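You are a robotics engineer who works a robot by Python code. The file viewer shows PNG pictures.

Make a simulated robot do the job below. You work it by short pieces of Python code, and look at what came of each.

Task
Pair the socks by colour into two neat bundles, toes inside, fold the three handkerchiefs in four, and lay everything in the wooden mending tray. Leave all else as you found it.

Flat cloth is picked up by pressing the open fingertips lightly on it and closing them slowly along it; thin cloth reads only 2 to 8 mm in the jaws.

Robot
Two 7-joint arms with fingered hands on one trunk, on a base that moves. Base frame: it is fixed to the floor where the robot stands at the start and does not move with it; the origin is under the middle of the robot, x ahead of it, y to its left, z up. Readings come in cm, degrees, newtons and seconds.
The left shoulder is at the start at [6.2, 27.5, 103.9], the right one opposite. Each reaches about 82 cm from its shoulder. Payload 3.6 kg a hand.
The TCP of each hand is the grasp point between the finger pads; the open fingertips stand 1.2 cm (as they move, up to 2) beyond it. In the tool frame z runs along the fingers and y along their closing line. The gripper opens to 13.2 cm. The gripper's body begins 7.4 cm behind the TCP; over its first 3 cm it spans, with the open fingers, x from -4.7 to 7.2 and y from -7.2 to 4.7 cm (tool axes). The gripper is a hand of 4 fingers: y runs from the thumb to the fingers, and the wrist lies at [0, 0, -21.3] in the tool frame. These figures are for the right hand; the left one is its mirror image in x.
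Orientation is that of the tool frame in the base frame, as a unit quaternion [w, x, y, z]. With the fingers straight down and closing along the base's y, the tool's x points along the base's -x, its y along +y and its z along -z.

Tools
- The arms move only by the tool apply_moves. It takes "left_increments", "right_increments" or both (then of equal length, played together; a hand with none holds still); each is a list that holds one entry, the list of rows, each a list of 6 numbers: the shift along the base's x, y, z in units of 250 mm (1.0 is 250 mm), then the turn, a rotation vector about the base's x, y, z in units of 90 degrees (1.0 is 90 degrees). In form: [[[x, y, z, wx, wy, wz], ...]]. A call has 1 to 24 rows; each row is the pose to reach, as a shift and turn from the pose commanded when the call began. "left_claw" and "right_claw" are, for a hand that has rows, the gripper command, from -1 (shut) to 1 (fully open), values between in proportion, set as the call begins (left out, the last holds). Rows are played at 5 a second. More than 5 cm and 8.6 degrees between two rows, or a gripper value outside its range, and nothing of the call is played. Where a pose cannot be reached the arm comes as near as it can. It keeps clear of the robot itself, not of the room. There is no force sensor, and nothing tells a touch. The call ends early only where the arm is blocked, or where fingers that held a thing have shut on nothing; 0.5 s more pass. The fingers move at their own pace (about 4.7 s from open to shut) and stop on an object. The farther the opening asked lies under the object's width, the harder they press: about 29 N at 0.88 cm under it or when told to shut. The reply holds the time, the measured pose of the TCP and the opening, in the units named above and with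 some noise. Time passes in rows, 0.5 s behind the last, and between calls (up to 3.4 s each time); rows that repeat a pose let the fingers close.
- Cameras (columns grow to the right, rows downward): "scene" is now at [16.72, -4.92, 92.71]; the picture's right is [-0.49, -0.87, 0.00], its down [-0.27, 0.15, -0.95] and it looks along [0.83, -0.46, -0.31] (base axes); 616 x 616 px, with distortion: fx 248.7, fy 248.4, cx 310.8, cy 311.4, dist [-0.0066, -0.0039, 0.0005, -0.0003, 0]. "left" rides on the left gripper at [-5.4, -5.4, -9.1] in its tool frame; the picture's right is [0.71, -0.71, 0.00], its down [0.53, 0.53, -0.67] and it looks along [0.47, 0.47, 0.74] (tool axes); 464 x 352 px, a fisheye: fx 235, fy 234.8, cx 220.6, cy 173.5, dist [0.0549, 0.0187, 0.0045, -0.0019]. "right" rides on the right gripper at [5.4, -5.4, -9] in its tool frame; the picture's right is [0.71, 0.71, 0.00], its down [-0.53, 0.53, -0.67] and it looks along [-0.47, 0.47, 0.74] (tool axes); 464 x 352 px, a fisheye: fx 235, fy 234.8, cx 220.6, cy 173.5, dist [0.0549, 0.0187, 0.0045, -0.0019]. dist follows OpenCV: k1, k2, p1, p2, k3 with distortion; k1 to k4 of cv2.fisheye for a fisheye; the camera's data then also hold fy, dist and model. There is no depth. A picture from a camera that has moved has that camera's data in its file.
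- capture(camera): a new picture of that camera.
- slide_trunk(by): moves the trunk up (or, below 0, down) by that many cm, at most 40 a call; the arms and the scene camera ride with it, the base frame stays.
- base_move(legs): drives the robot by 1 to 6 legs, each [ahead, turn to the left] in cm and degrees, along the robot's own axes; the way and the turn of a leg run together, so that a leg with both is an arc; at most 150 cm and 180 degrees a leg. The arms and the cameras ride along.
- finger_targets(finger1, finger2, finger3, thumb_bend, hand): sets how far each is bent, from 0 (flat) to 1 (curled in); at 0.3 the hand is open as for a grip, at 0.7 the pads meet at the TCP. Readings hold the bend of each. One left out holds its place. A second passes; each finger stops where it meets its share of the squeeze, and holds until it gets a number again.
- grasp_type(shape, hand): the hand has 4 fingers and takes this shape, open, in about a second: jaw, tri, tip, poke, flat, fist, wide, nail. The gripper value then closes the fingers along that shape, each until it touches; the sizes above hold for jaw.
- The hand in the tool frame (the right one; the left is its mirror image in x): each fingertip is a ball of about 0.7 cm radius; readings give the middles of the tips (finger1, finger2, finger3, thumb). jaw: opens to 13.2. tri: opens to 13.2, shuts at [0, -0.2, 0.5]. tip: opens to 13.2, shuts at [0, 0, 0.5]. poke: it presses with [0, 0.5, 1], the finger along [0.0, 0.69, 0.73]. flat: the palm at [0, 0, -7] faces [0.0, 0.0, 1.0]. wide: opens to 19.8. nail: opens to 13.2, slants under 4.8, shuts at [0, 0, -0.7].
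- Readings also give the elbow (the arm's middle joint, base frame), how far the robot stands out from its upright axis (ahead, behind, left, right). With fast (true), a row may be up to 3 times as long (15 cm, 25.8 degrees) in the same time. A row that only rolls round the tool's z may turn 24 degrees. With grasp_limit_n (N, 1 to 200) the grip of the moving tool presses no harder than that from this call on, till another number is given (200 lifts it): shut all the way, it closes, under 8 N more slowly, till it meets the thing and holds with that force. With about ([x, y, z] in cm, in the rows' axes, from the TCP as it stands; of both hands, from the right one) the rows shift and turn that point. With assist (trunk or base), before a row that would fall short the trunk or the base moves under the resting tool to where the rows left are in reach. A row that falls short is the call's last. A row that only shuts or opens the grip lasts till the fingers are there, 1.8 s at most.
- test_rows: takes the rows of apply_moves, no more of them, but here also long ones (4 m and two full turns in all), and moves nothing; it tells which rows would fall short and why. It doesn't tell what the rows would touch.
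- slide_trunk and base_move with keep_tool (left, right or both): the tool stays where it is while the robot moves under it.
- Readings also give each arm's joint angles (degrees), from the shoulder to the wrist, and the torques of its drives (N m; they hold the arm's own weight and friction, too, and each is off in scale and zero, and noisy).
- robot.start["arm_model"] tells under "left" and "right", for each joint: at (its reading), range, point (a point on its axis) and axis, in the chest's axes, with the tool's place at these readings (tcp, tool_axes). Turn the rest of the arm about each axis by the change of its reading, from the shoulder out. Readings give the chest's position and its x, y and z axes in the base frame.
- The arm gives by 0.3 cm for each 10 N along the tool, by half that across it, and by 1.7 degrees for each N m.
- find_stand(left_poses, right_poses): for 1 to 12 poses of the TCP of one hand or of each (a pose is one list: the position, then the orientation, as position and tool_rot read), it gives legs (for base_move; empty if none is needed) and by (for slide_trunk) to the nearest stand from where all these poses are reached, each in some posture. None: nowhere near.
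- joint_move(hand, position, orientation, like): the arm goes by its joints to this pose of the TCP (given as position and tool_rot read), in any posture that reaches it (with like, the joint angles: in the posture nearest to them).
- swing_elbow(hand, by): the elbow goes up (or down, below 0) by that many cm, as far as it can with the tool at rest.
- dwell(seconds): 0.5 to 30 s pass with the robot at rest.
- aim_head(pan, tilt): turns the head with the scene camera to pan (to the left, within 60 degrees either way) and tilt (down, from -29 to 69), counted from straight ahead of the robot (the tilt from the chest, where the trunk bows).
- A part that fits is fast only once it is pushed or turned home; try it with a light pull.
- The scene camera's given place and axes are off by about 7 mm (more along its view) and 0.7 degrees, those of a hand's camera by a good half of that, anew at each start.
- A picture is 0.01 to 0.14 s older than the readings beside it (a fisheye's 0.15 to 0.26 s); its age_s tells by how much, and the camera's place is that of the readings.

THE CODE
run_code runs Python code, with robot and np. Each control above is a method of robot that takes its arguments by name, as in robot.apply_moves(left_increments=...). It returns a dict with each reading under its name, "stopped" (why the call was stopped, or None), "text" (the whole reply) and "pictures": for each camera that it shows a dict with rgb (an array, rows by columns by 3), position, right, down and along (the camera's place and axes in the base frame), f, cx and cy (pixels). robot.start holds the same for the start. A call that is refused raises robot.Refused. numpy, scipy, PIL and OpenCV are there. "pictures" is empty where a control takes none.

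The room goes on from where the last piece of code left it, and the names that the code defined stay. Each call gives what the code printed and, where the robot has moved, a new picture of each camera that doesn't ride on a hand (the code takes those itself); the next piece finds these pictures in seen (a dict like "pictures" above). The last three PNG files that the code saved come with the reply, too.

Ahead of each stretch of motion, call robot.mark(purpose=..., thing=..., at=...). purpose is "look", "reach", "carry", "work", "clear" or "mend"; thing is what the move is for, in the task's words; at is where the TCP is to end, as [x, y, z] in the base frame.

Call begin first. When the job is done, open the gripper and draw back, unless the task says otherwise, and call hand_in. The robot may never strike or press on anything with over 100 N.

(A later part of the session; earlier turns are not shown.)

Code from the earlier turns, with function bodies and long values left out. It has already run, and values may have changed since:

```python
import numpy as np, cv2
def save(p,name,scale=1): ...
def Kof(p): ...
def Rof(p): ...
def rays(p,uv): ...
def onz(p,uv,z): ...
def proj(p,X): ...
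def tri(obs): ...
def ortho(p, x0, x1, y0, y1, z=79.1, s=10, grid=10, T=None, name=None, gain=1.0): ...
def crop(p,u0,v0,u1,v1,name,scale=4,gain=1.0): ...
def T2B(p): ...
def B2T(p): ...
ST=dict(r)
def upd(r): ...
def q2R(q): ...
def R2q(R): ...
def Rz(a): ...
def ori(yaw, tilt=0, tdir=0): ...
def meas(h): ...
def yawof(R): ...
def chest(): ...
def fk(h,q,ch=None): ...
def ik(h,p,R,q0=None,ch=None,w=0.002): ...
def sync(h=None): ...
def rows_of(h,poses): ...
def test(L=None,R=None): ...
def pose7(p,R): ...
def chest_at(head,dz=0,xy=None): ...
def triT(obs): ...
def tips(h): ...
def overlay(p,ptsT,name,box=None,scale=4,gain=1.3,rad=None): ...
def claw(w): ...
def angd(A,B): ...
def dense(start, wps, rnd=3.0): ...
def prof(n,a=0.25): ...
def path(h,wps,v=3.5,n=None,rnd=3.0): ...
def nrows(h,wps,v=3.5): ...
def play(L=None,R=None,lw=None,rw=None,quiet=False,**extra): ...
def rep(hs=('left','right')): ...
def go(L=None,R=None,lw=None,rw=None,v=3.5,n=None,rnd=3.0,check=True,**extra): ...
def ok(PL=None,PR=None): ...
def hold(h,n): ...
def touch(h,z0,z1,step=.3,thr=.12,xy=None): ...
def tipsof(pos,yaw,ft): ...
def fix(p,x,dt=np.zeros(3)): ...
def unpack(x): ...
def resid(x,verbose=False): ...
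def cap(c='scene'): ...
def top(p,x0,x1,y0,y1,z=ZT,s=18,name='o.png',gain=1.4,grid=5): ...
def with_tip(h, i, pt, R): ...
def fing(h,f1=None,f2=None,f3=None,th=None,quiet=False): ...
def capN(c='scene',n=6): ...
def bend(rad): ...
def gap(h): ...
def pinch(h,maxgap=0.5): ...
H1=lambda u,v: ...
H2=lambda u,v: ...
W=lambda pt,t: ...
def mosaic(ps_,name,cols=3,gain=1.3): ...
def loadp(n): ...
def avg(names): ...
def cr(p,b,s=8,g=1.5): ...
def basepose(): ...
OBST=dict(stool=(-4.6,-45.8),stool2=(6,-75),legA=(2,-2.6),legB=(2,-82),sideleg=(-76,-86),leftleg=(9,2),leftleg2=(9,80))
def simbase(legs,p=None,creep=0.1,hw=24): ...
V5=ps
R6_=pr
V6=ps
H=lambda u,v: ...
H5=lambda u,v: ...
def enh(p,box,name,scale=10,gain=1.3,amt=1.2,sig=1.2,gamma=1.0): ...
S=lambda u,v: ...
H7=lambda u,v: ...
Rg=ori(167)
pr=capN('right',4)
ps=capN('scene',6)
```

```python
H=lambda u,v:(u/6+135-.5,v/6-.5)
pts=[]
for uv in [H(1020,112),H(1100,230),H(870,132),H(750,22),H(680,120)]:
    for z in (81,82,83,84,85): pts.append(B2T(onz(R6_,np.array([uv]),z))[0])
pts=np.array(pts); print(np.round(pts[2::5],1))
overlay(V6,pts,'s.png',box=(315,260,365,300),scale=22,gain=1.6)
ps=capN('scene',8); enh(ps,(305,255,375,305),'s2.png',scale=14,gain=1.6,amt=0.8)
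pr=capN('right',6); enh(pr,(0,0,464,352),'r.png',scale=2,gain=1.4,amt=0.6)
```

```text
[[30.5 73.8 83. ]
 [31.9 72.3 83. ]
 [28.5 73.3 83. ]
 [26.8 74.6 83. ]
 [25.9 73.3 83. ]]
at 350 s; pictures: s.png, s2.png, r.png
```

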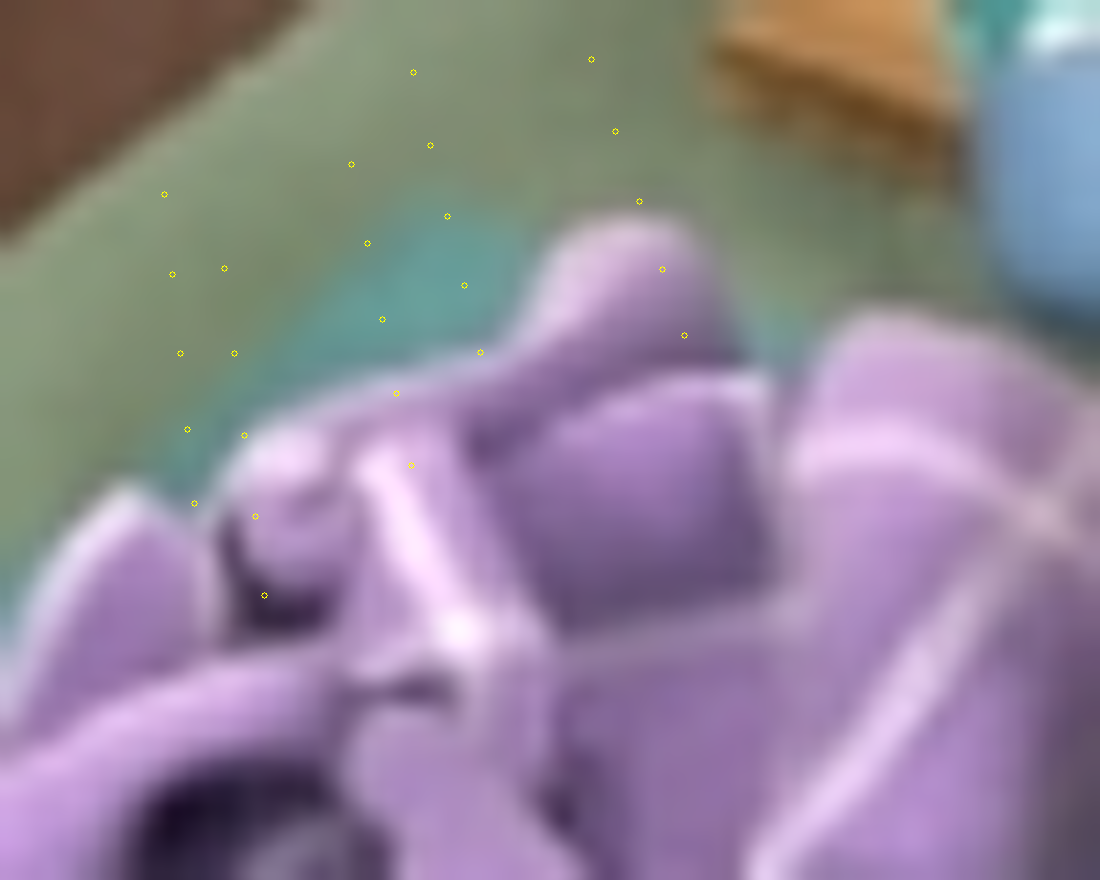

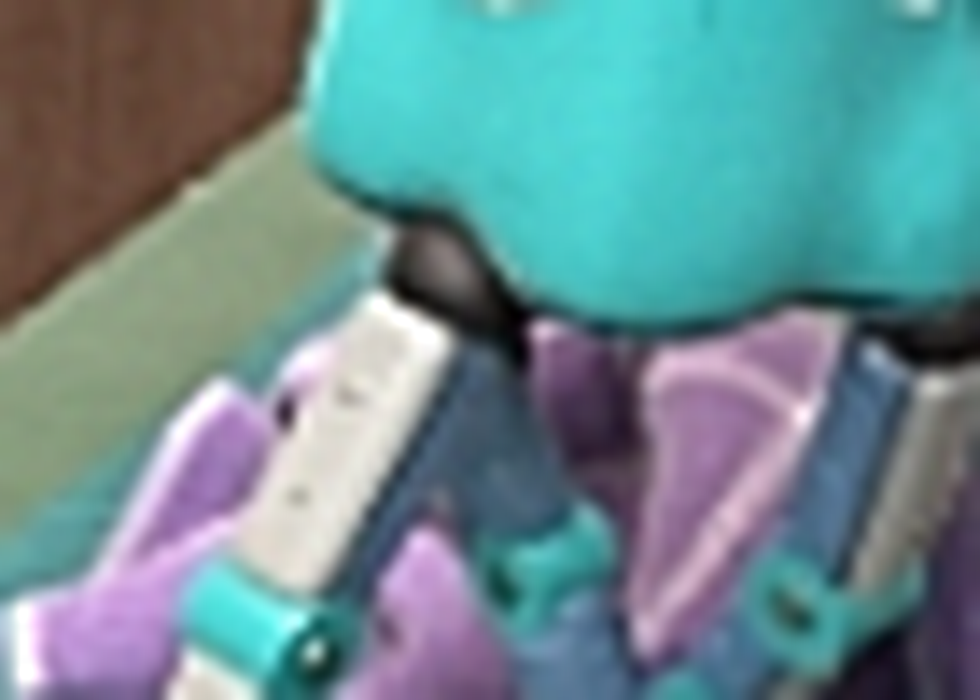

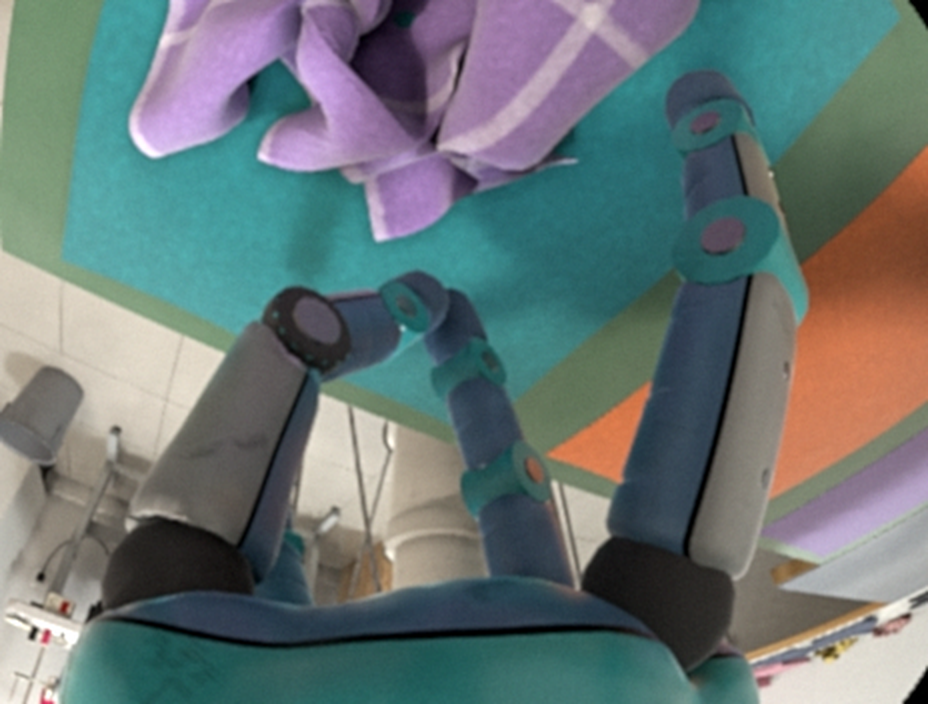

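```python
robot.mark(purpose='mend',thing='lilac handkerchief',at=list(T2B([30,72.3,81.6])))
Rg=ori(182)
r=go(R=[([21,65.5,89],ori(170)),([28,71,89.5],ori(180)),([30,72.4,87.3],Rg)],rw=3.6,n=9)
pr=capN('right',6); R8=pr
enh(pr,(110,20,340,220),'r.png',scale=5,gain=1.3,amt=0.6)
top(pr,23,37,65,79,z=81.5,s=60,name='o.png',gain=1.3,grid=1)
top(R6_,23,37,65,79,z=81.5,s=60,name='o2.png',gain=1.3,grid=1); print(tips('right'))
```

```text
t=352.5 right p=[30.   72.28 87.34] err=[ 0.   -0.12  0.04] aerr=0.4 yaw=-178 w=3.84 bend=[0.06, 0.59, 0.04, 0.58] tips=[-0.01, 2.55, 0.54],[0.01, -2.5, 0.52]
     q=[68.6, 44.6, -88.4, 59.2, -86.8, 64.5, 0.2] tq=[12.12, 5.62, 4.14, -0.12, -0.03, -0.13, 0.08]
[[39.57 72.66 88.27]
 [30.08 69.72 86.81]
 [20.31 71.92 88.34]
 [29.93 74.77 86.81]]
at 352 s; pictures: scene, r.png, o.png, o2.png
```

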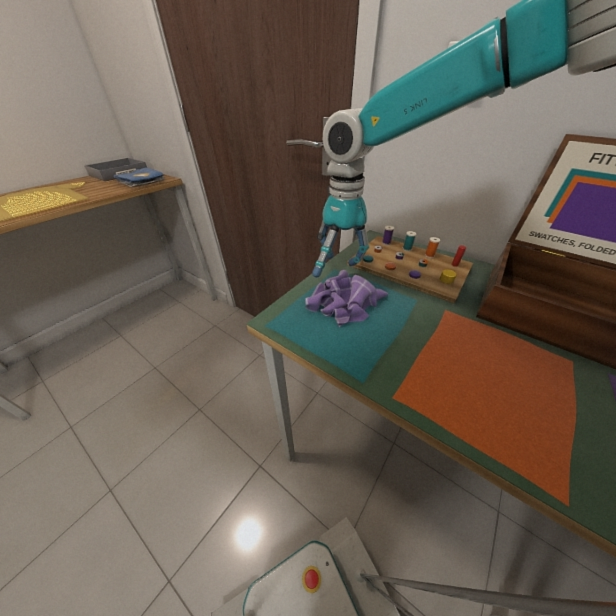

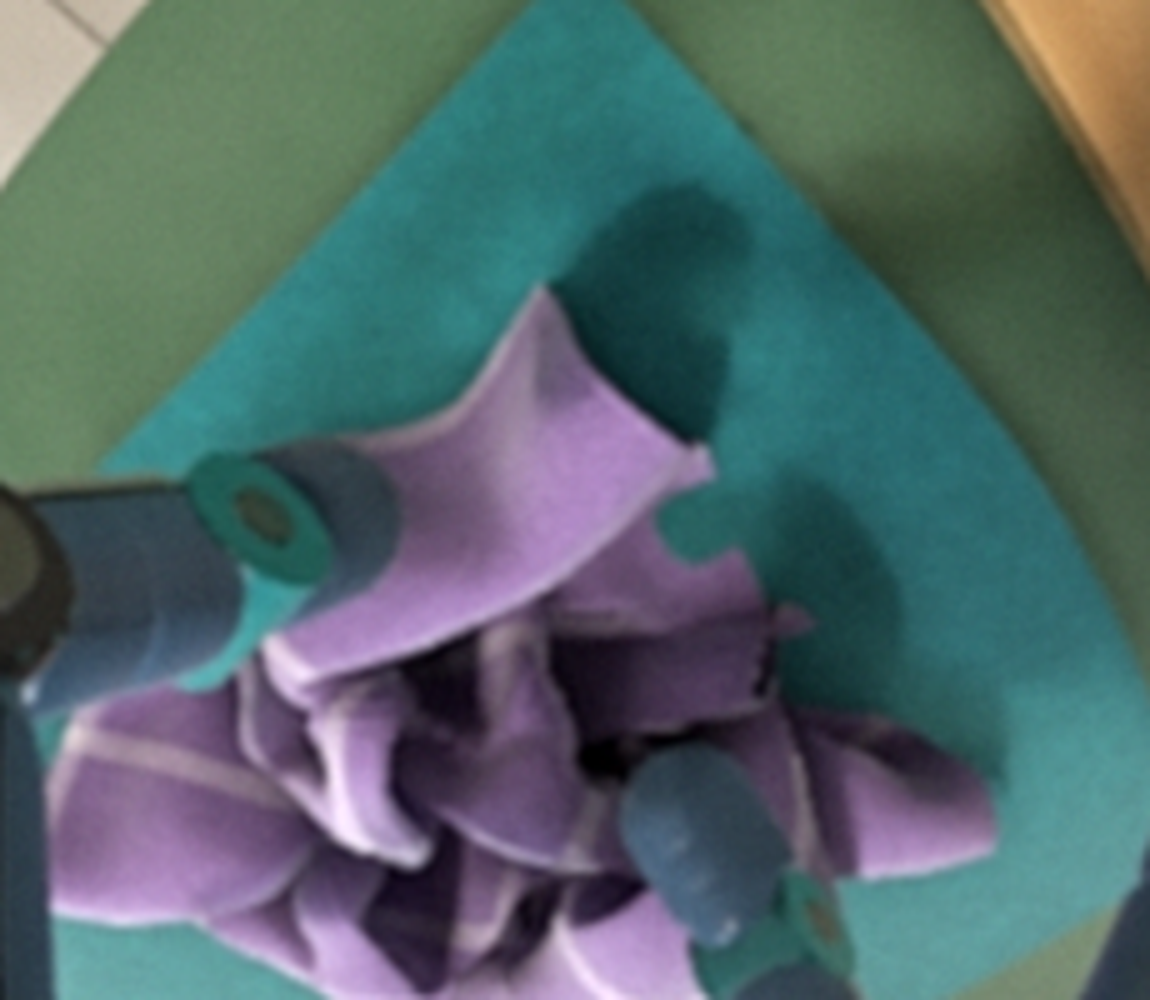

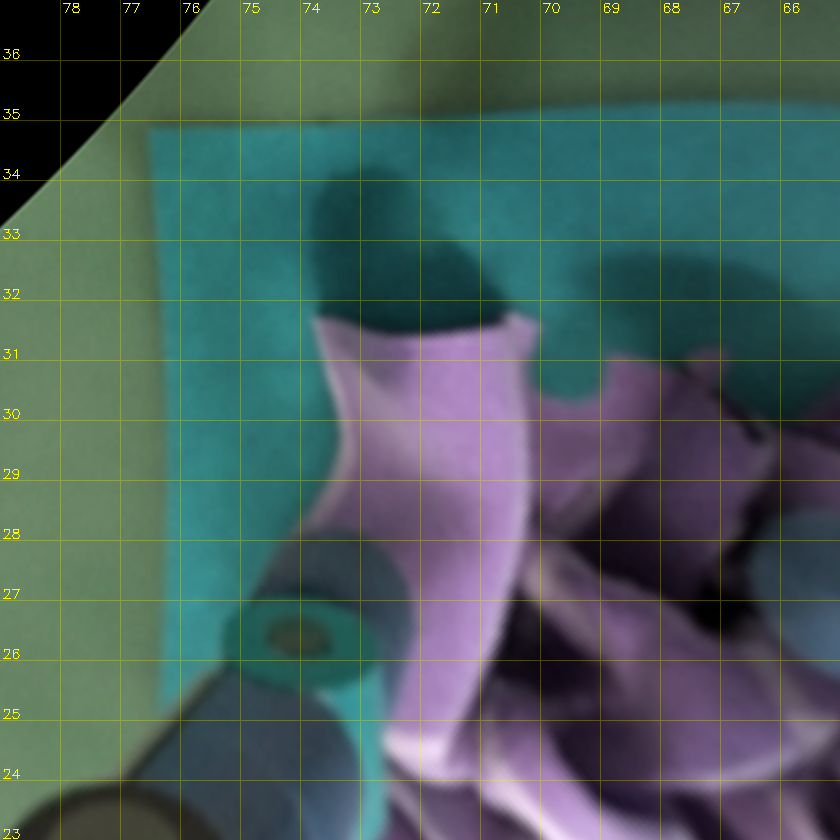

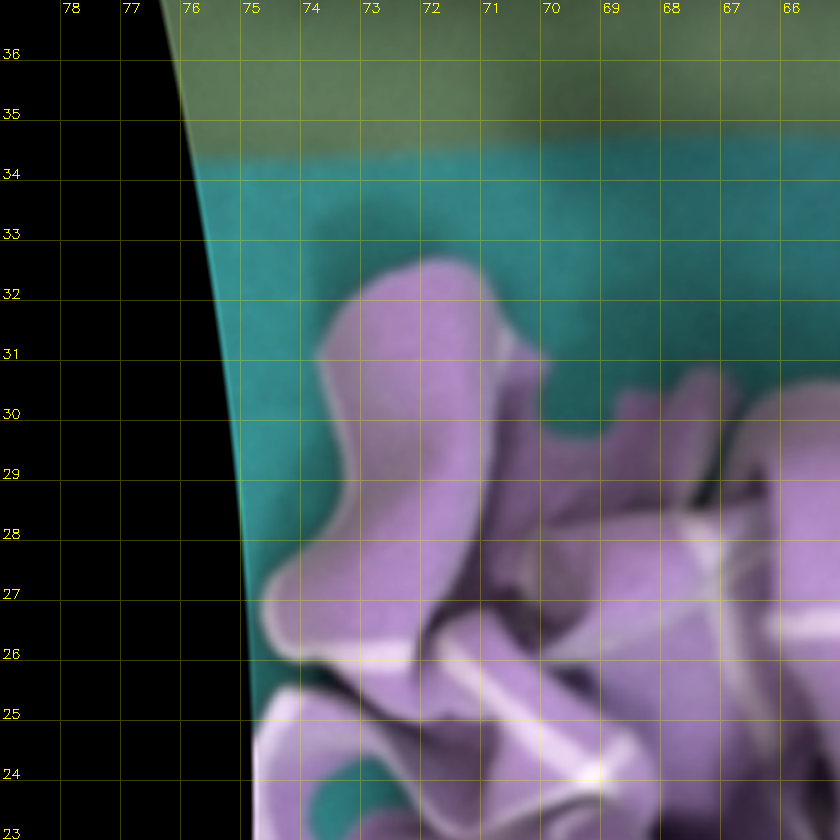

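```python
print('button',B2T(onz(V5,np.array([[367.5,258]]),81.8)),'board corner',B2T(onz(V5,np.array([[347.5,262]]),81.3)))
Rg=ori(196,4,16)
r=go(R=[([29.9,72.25,83.5],Rg),([29.9,72.25,81.65],Rg)],v=2.5,rnd=1); print(tips('right'))
pr=capN('right',4); enh(pr,(110,60,340,260),'r0.png',scale=4,gain=1.4,amt=0.6)
r=play(R=hold('right',8),rw=0,grasp_limit_n=8); print(tips('right'))
pr=capN('right',4); enh(pr,(110,60,340,260),'r.png',scale=4,gain=1.4,amt=0.6)
```

```text
button [[41.43 70.78 81.8 ]] board corner [[37.53 74.31 81.3 ]]
t=353.9 right p=[29.87 72.12 81.61] err=[-0.03 -0.13 -0.04] aerr=0.4 yaw=-164 w=3.84 bend=[0.06, 0.59, 0.04, 0.58] tips=[-0.01, 2.55, 0.54],[0.01, -2.5, 0.52]
     q=[64.5, 39.1, -90.7, 53.4, -91.7, 58.2, -12.2] tq=[12.16, 5.27, 3.81, -0.06, 0.01, -0.14, 0.08]
[[38.98 74.79 83.14]
 [30.59 69.67 81.08]
 [20.51 69.41 82.  ]
 [29.22 74.53 81.08]]
t=357.9 right p=[29.91 72.09 81.98] err=[ 0.01 -0.16  0.33] aerr=0.3 yaw=-164 w=0.0 bend=[0.28, 0.67, 0.27, 0.7] tips=[0.04, 0.36, 0.94],[0.01, -0.79, 0.78]
     q=[64.7, 39.4, -90.7, 53.8, -91.7, 58.5, -12.0] tq=[10.67, 4.04, 3.55, -0.22, -0.01, -0.83, -0.03]
[[37.15 74.13 82.06]
 [30.11 71.77 81.05]
 [22.63 70.   81.1 ]
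 [29.76 72.86 81.2 ]]
at 358 s; pictures: scene, r0.png, r.png
```

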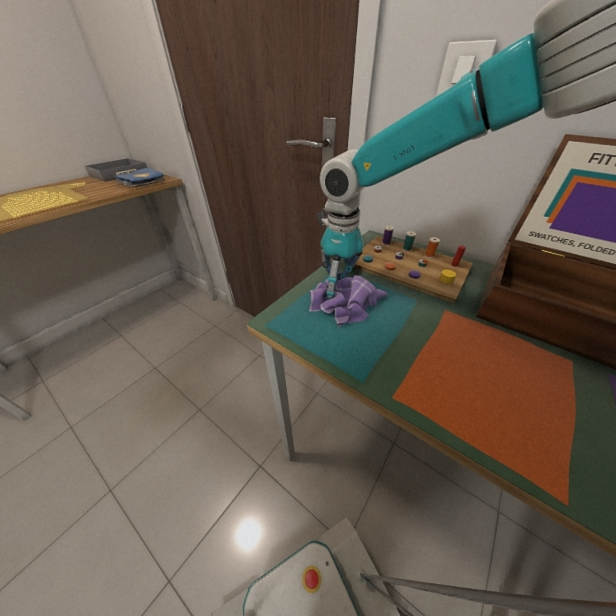

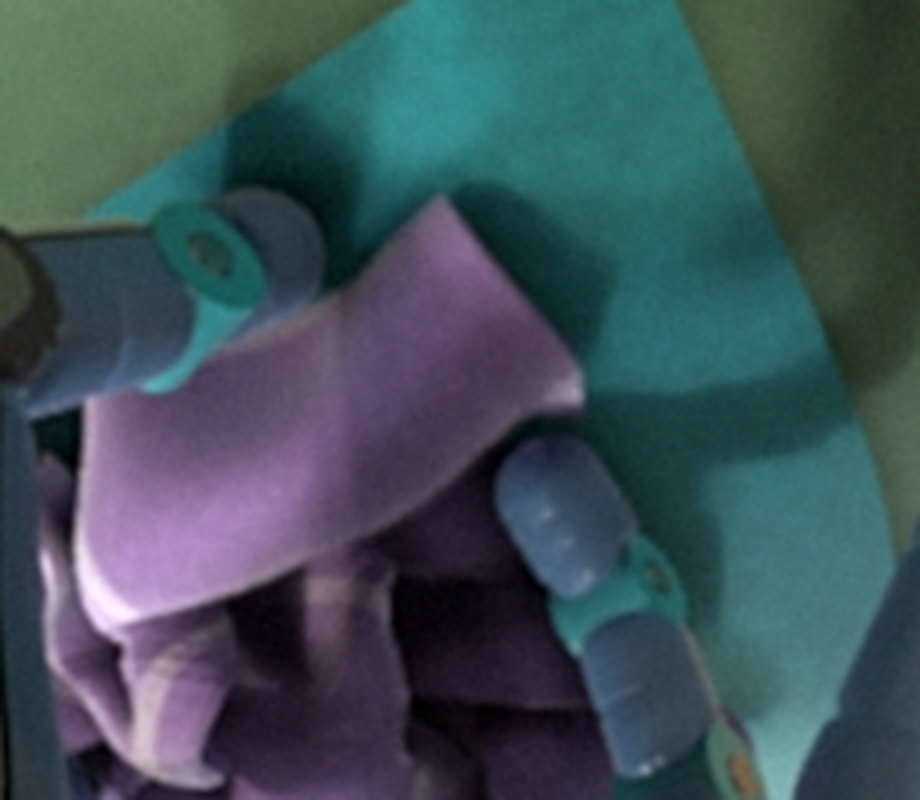

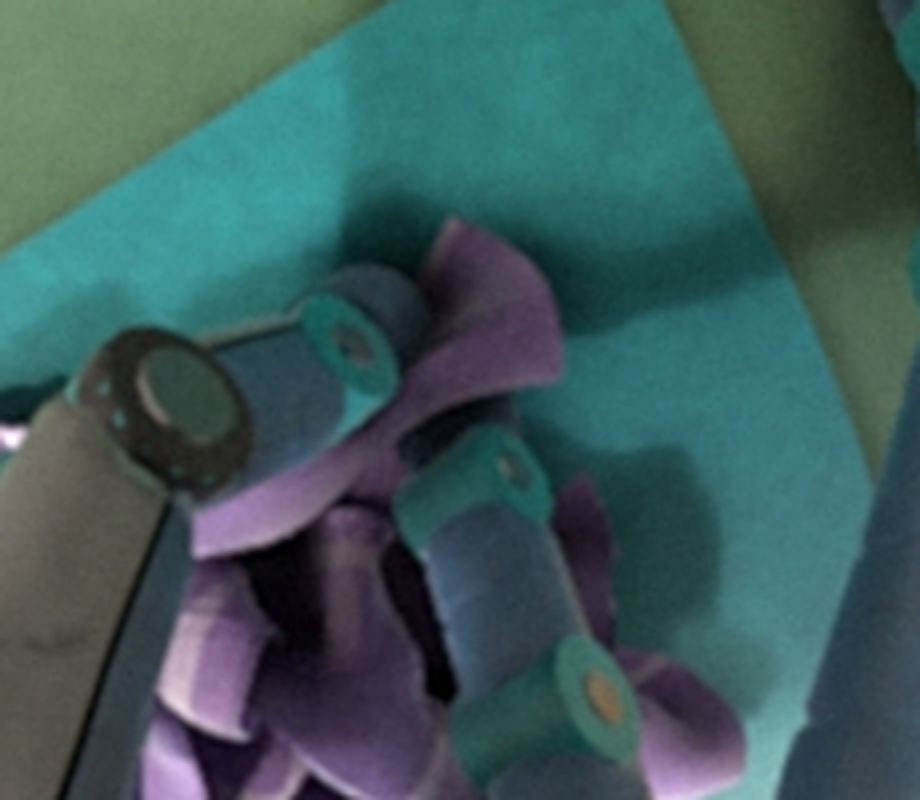

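```python
robot.mark(purpose='carry',thing='lilac handkerchief',at=list(T2B([22,66,122])))
r=go(R=[([29.5,72,85],Rg),([27,70.5,94],ori(190))],v=2.5)
pr=capN('right',4); enh(pr,(60,0,400,300),'r.png',scale=3,gain=1.4,amt=0.6)
ps=capN('scene',6); enh(ps,(280,190,420,346),'s.png',scale=6,gain=1.6,amt=0.6)
```

```text
t=359.9 right p=[26.97 70.37 94.04] err=[-0.03 -0.13  0.04] aerr=0.2 yaw=-170 w=0.0 bend=[0.28, 0.67, 0.27, 0.7] tips=[0.04, 0.36, 0.94],[0.01, -0.69, 0.74]
     q=[74.0, 54.2, -87.8, 79.1, -88.0, 68.8, 3.5] tq=[11.13, 4.53, 5.05, -0.54, 0.01, -0.08, 0.0]
at 360 s; pictures: scene, r.png, s.png
```

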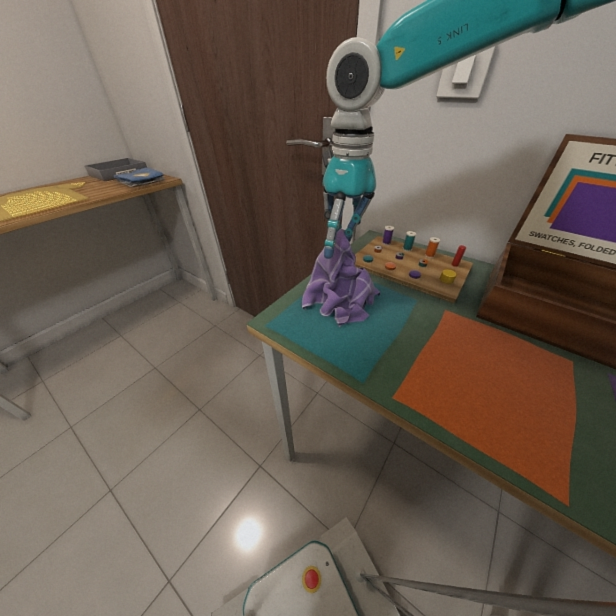

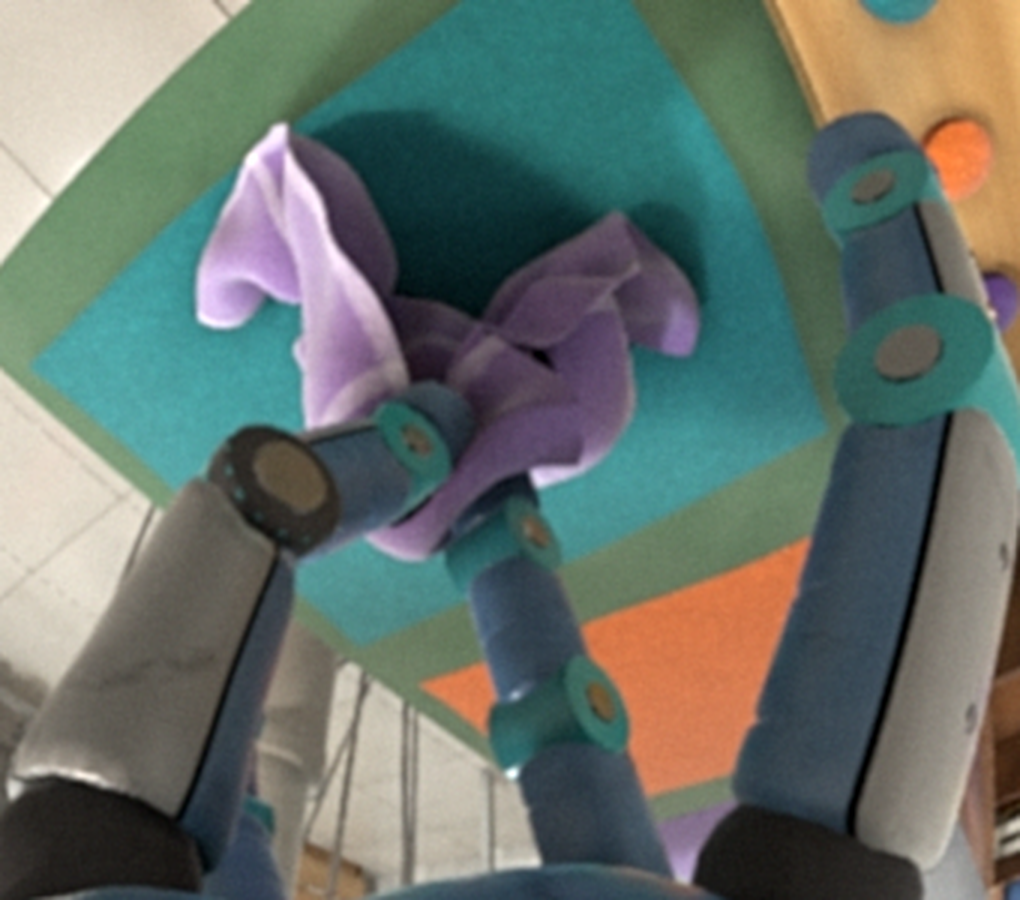

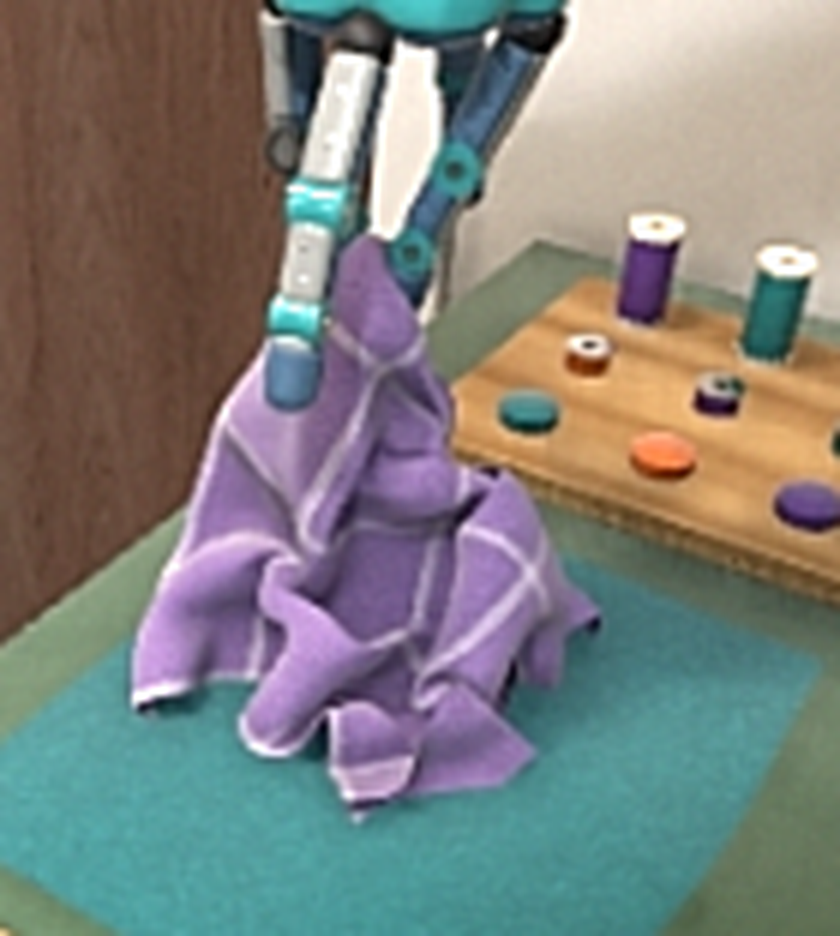

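```python
r=go(R=[([23,68.5,110],ori(180)),([18,68,120],ori(168)),([9,68,122],ori(154))],v=4)
r=upd(robot.dwell(seconds=0.5))
ps=capN('scene',6); crop(ps,0,0,616,616,'s.png',scale=2,gain=1.4)
pr=capN('right',4); enh(pr,(60,0,400,300),'r.png',scale=3,gain=1.4,amt=0.6)
pl=capN('left',4); enh(pl,(0,0,464,352),'l.png',scale=2,gain=1.4,amt=0.6)
```

```text
t=362.8 right p=[  8.9   67.9  122.02] err=[-0.1  -0.1   0.02] aerr=0.4 yaw=154 w=0.0 bend=[0.28, 0.67, 0.27, 0.7] tips=[0.04, 0.36, 0.94],[0.01, -0.69, 0.74]
     q=[107.1, 55.4, -80.1, 101.0, -65.6, 91.3, 68.3] tq=[10.38, 3.24, 4.86, -1.45, -0.02, -0.09, -0.02]
at 366 s; pictures: scene, s.png, r.png, l.png
```

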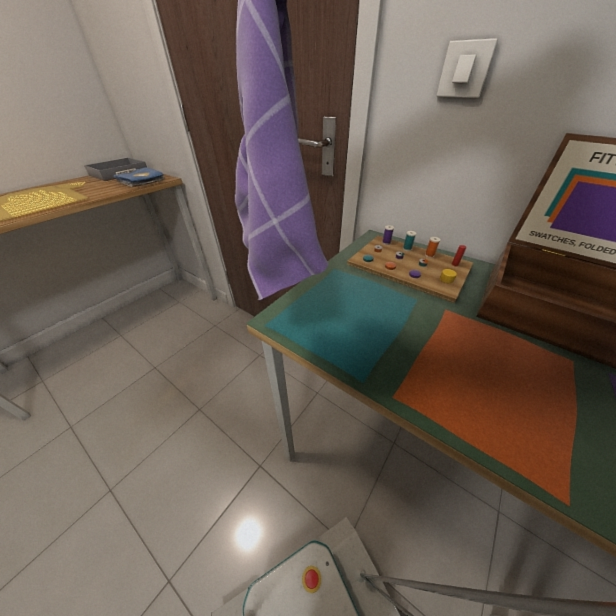

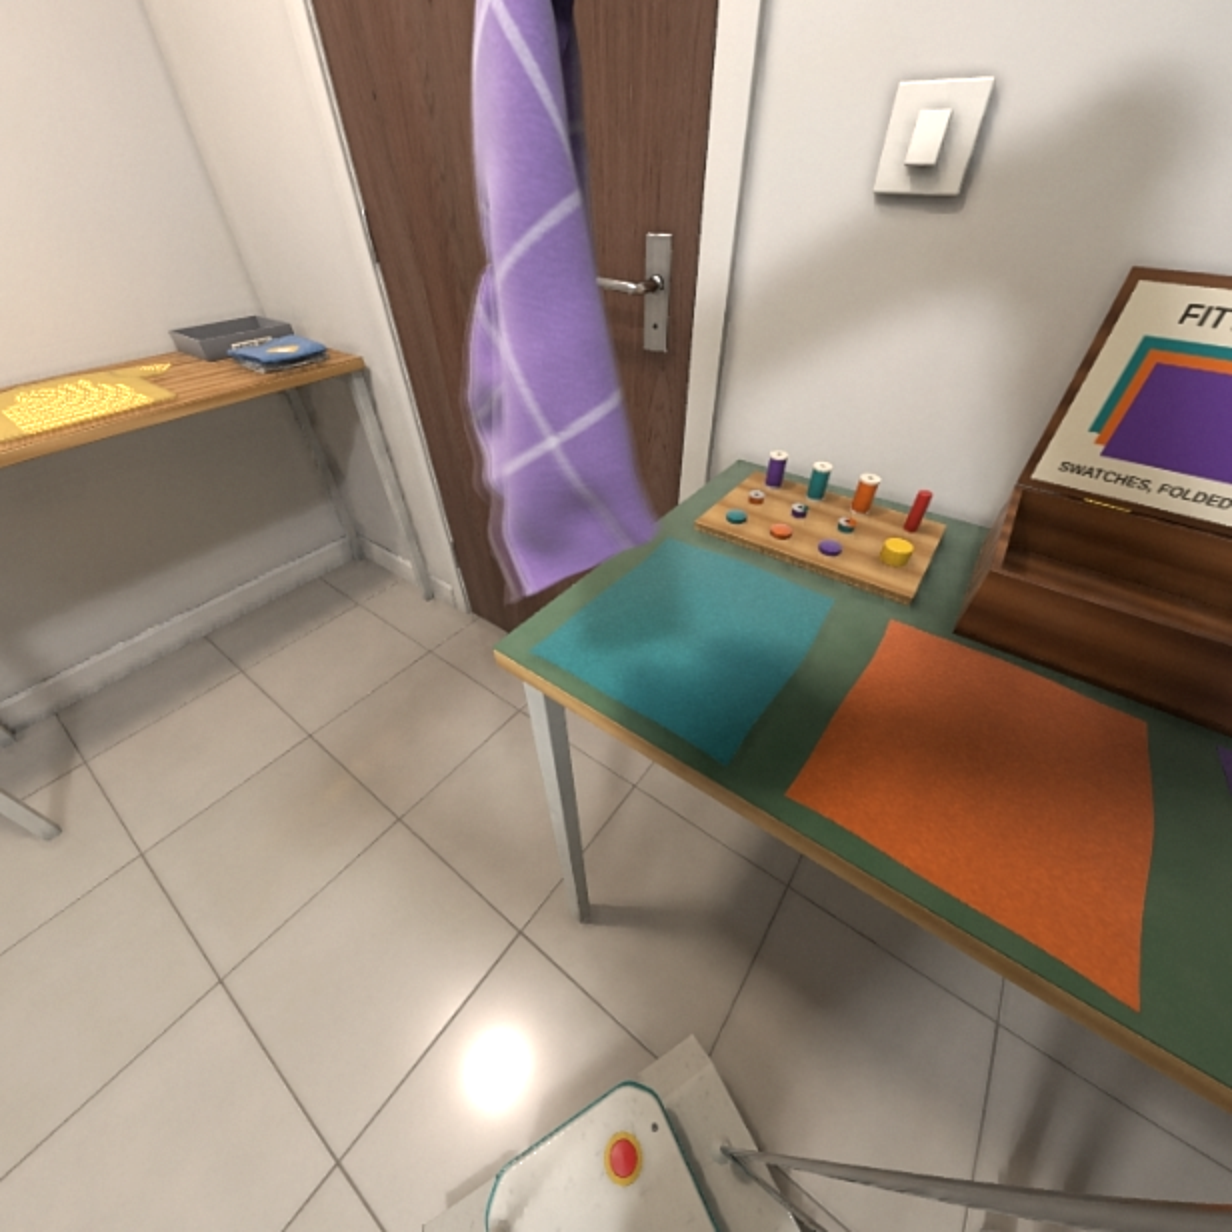

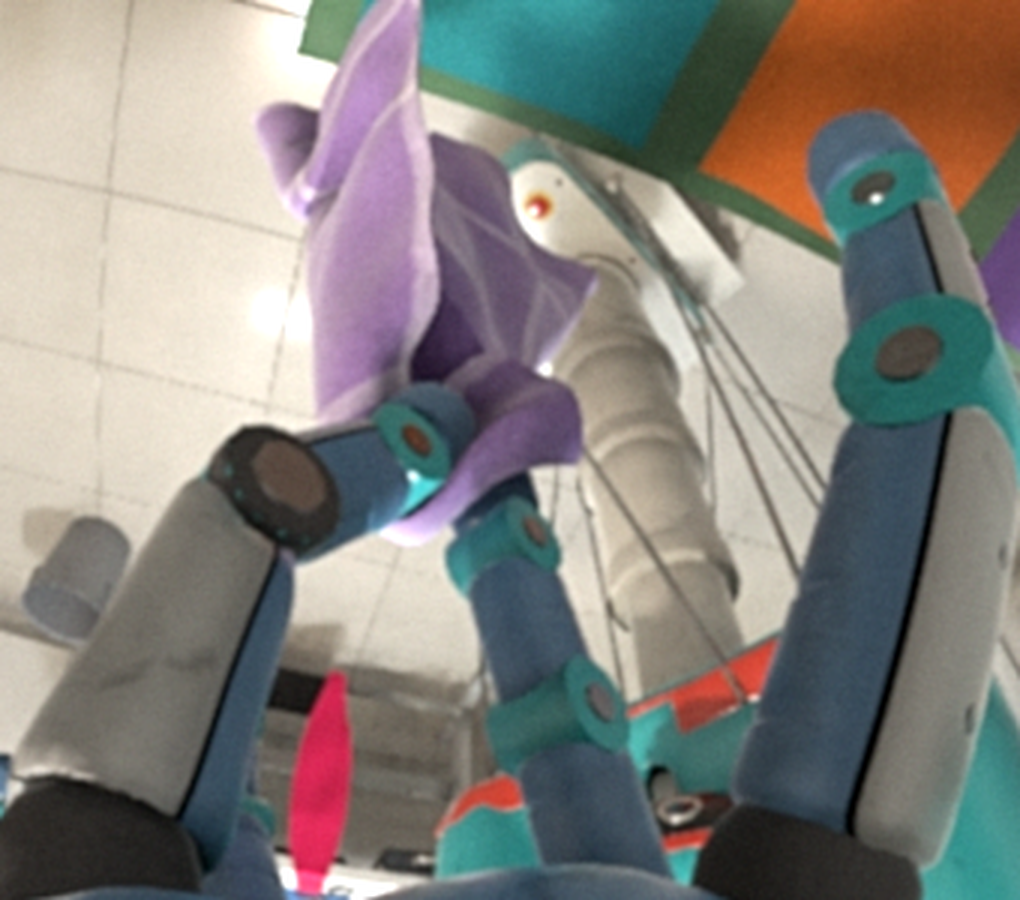

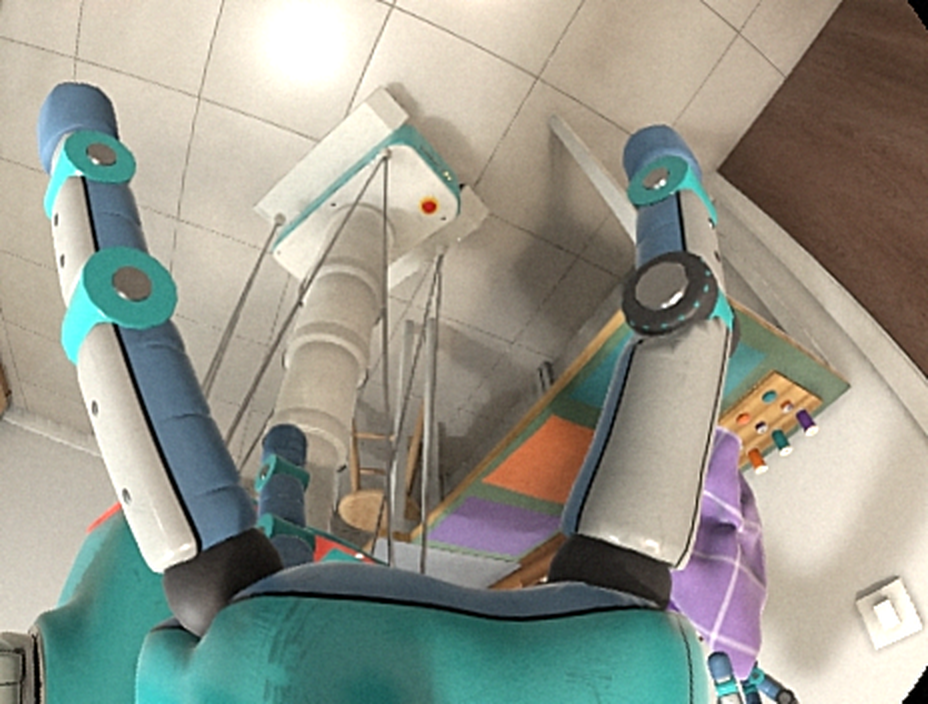

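```python
legs=[[-61,0],[0,-64.4]]
print(simbase(legs),simbase(legs,creep=0))
robot.mark(purpose='carry',thing='lilac handkerchief',at=list(T2B([18,-33,122])))
r=upd(robot.aim_head(pan=0,tilt=35))
r=upd(robot.base_move(legs=legs)); print(r['stopped'],basepose()); sync()
ps=capN('scene',4); crop(ps,0,0,616,616,'s.png',scale=2,gain=1.4)
top(ps,-15,65,-90,10,s=10,name='o.png',gain=1.5,grid=10)
top(ps,-40,40,-90,10,z=0,s=10,name='o2.png',gain=1.5,grid=10)
```

```text
(array([-44.9, -15.2,   0.1]), {'stool': np.float64(15.2), 'legA': np.float64(14.2), 'leftleg': np.float64(18.5)}) (array([-50.1, -18.4,   0.1]), {'stool': np.float64(17.2), 'legA': np.float64(14.2), 'leftleg': np.float64(18.5)})
None [-49.  -12.1   0.5]
at 375 s; pictures: scene, s.png, o.png, o2.png
```

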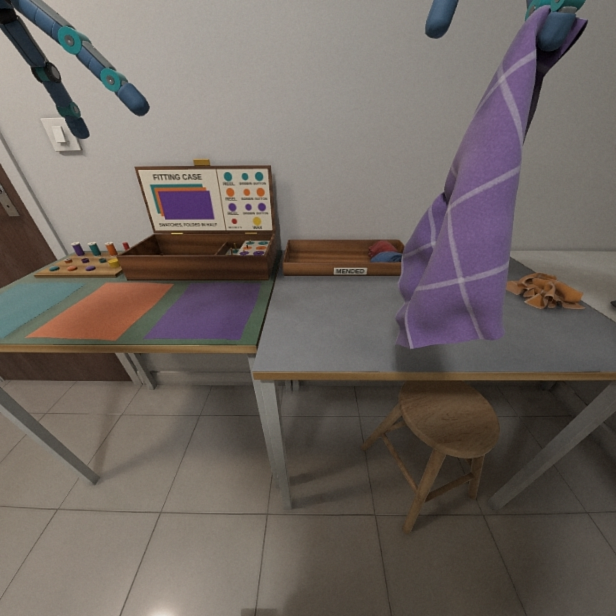

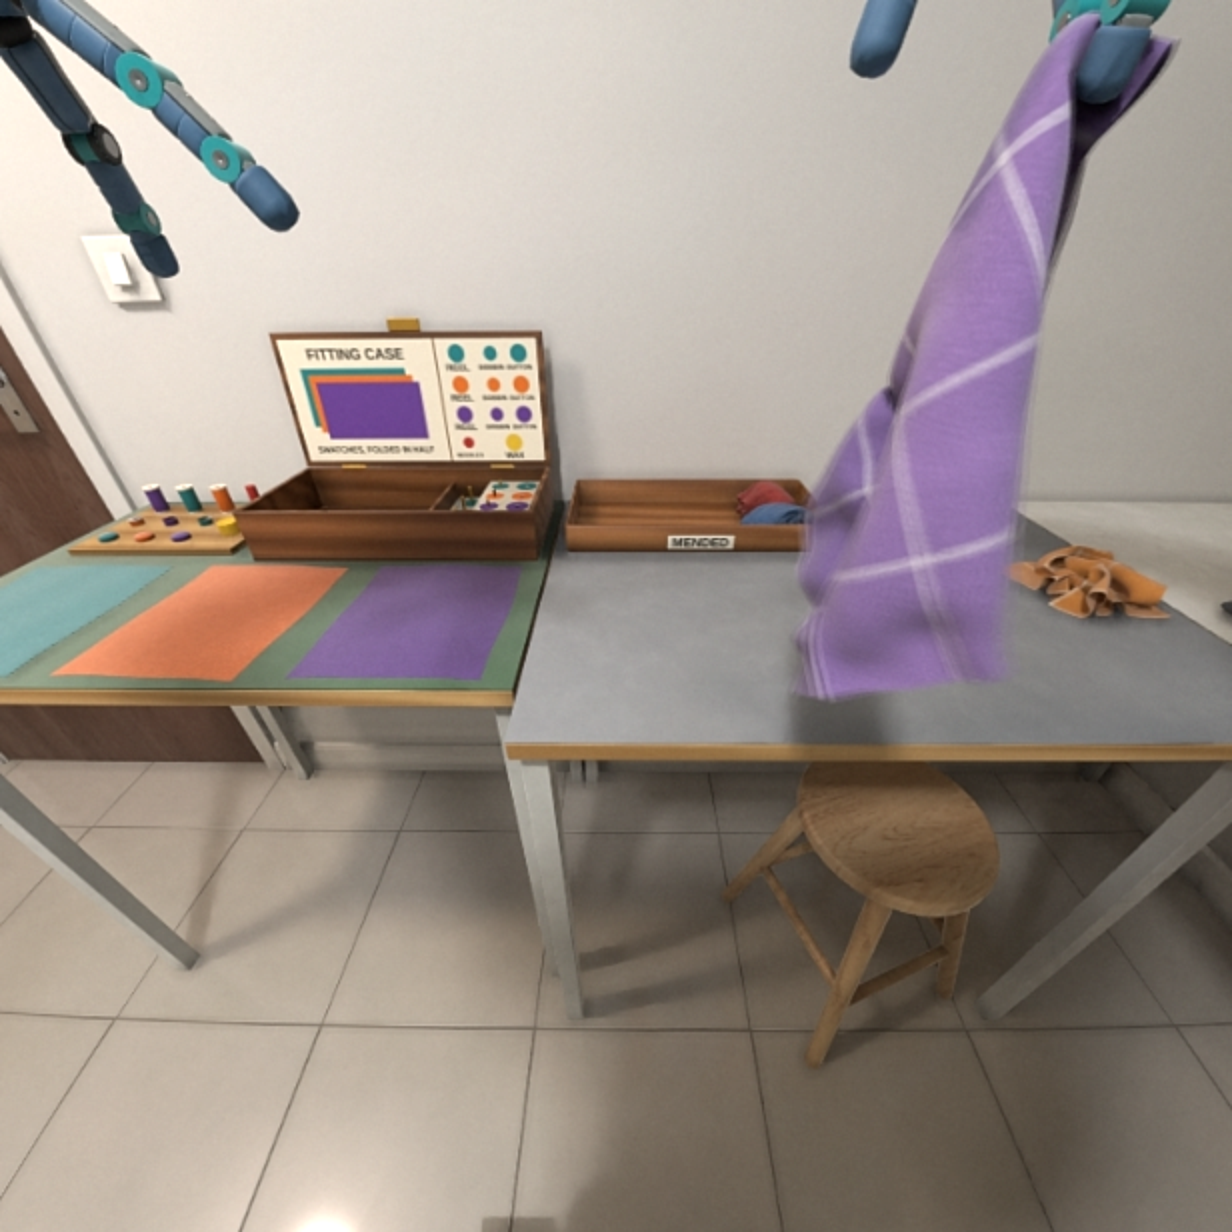

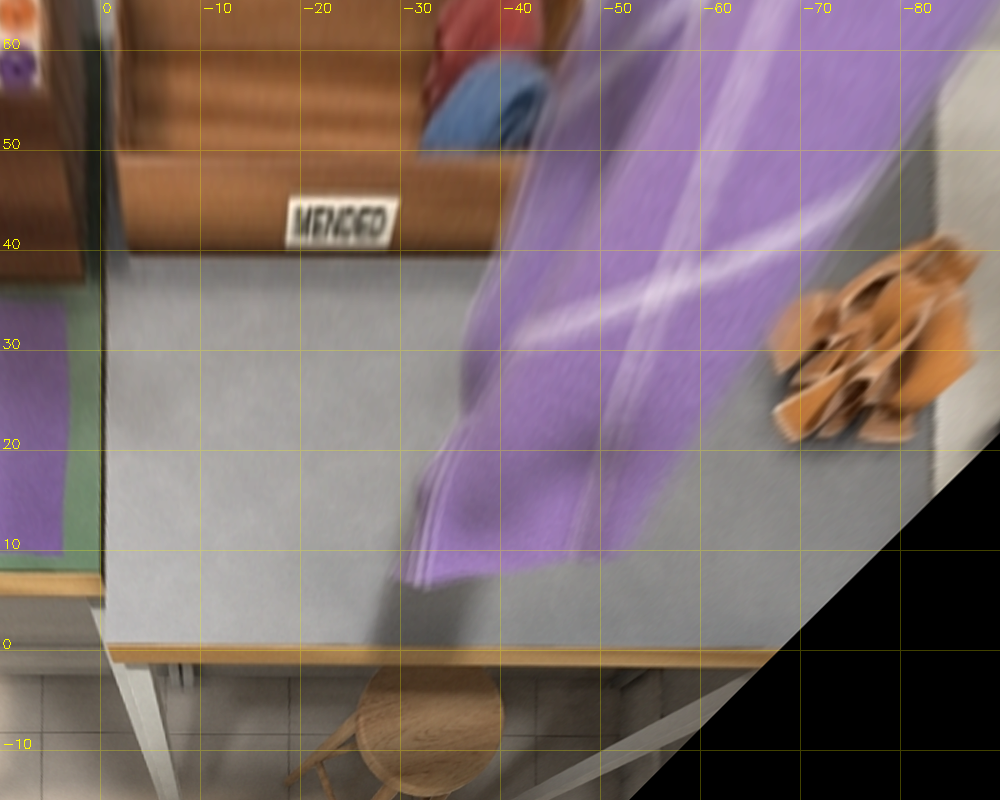

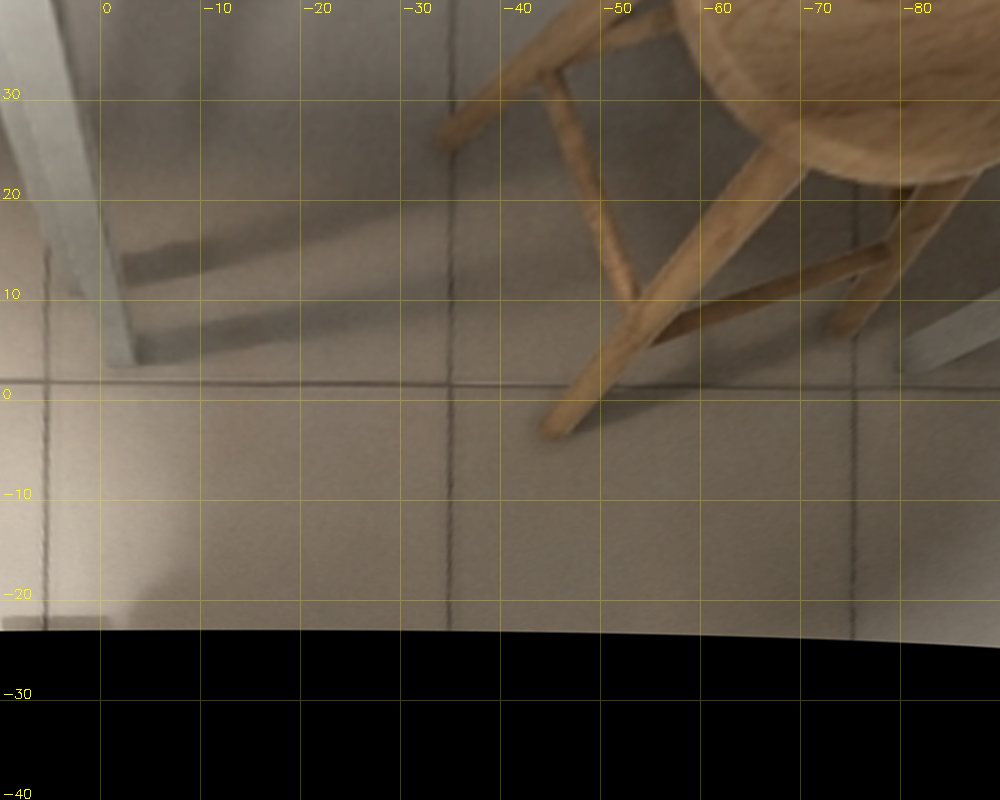

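```python
OBST.update(stool=(-3.5,-45.2),legA=(5,-2.2))
legs=[[13,-20],[13,19.5]]
print(simbase(legs,creep=0,hw=23.5))
r=upd(robot.base_move(legs=legs)); print(r['stopped'],basepose()); sync()
print(meas('right')[0],meas('left')[0])
ps=capN('scene',1); crop(ps,0,0,616,616,'s.png',scale=2,gain=1.4)
top(ps,-40,40,-90,10,z=0,s=10,name='o2.png',gain=1.5,grid=10)
print(B2T(ST['chest position']),ST['chest axes'])
```

```text
(array([-23.5, -16.4,   0. ]), {'stool': np.float64(1.9), 'legA': np.float64(3.0), 'leftleg': np.float64(7.0)})
None [-23.3 -17.1   0.3]
[ 18.84 -33.01 122.12] [ 18.99   6.39 116.23]
[-23.41 -17.11 126.4 ] [[0.9682, -0.2501, -0.0047], [0.2501, 0.9682, -0.0001], [0.0046, -0.0011, 1.0]]
at 382 s; pictures: scene, s.png, o2.png
```

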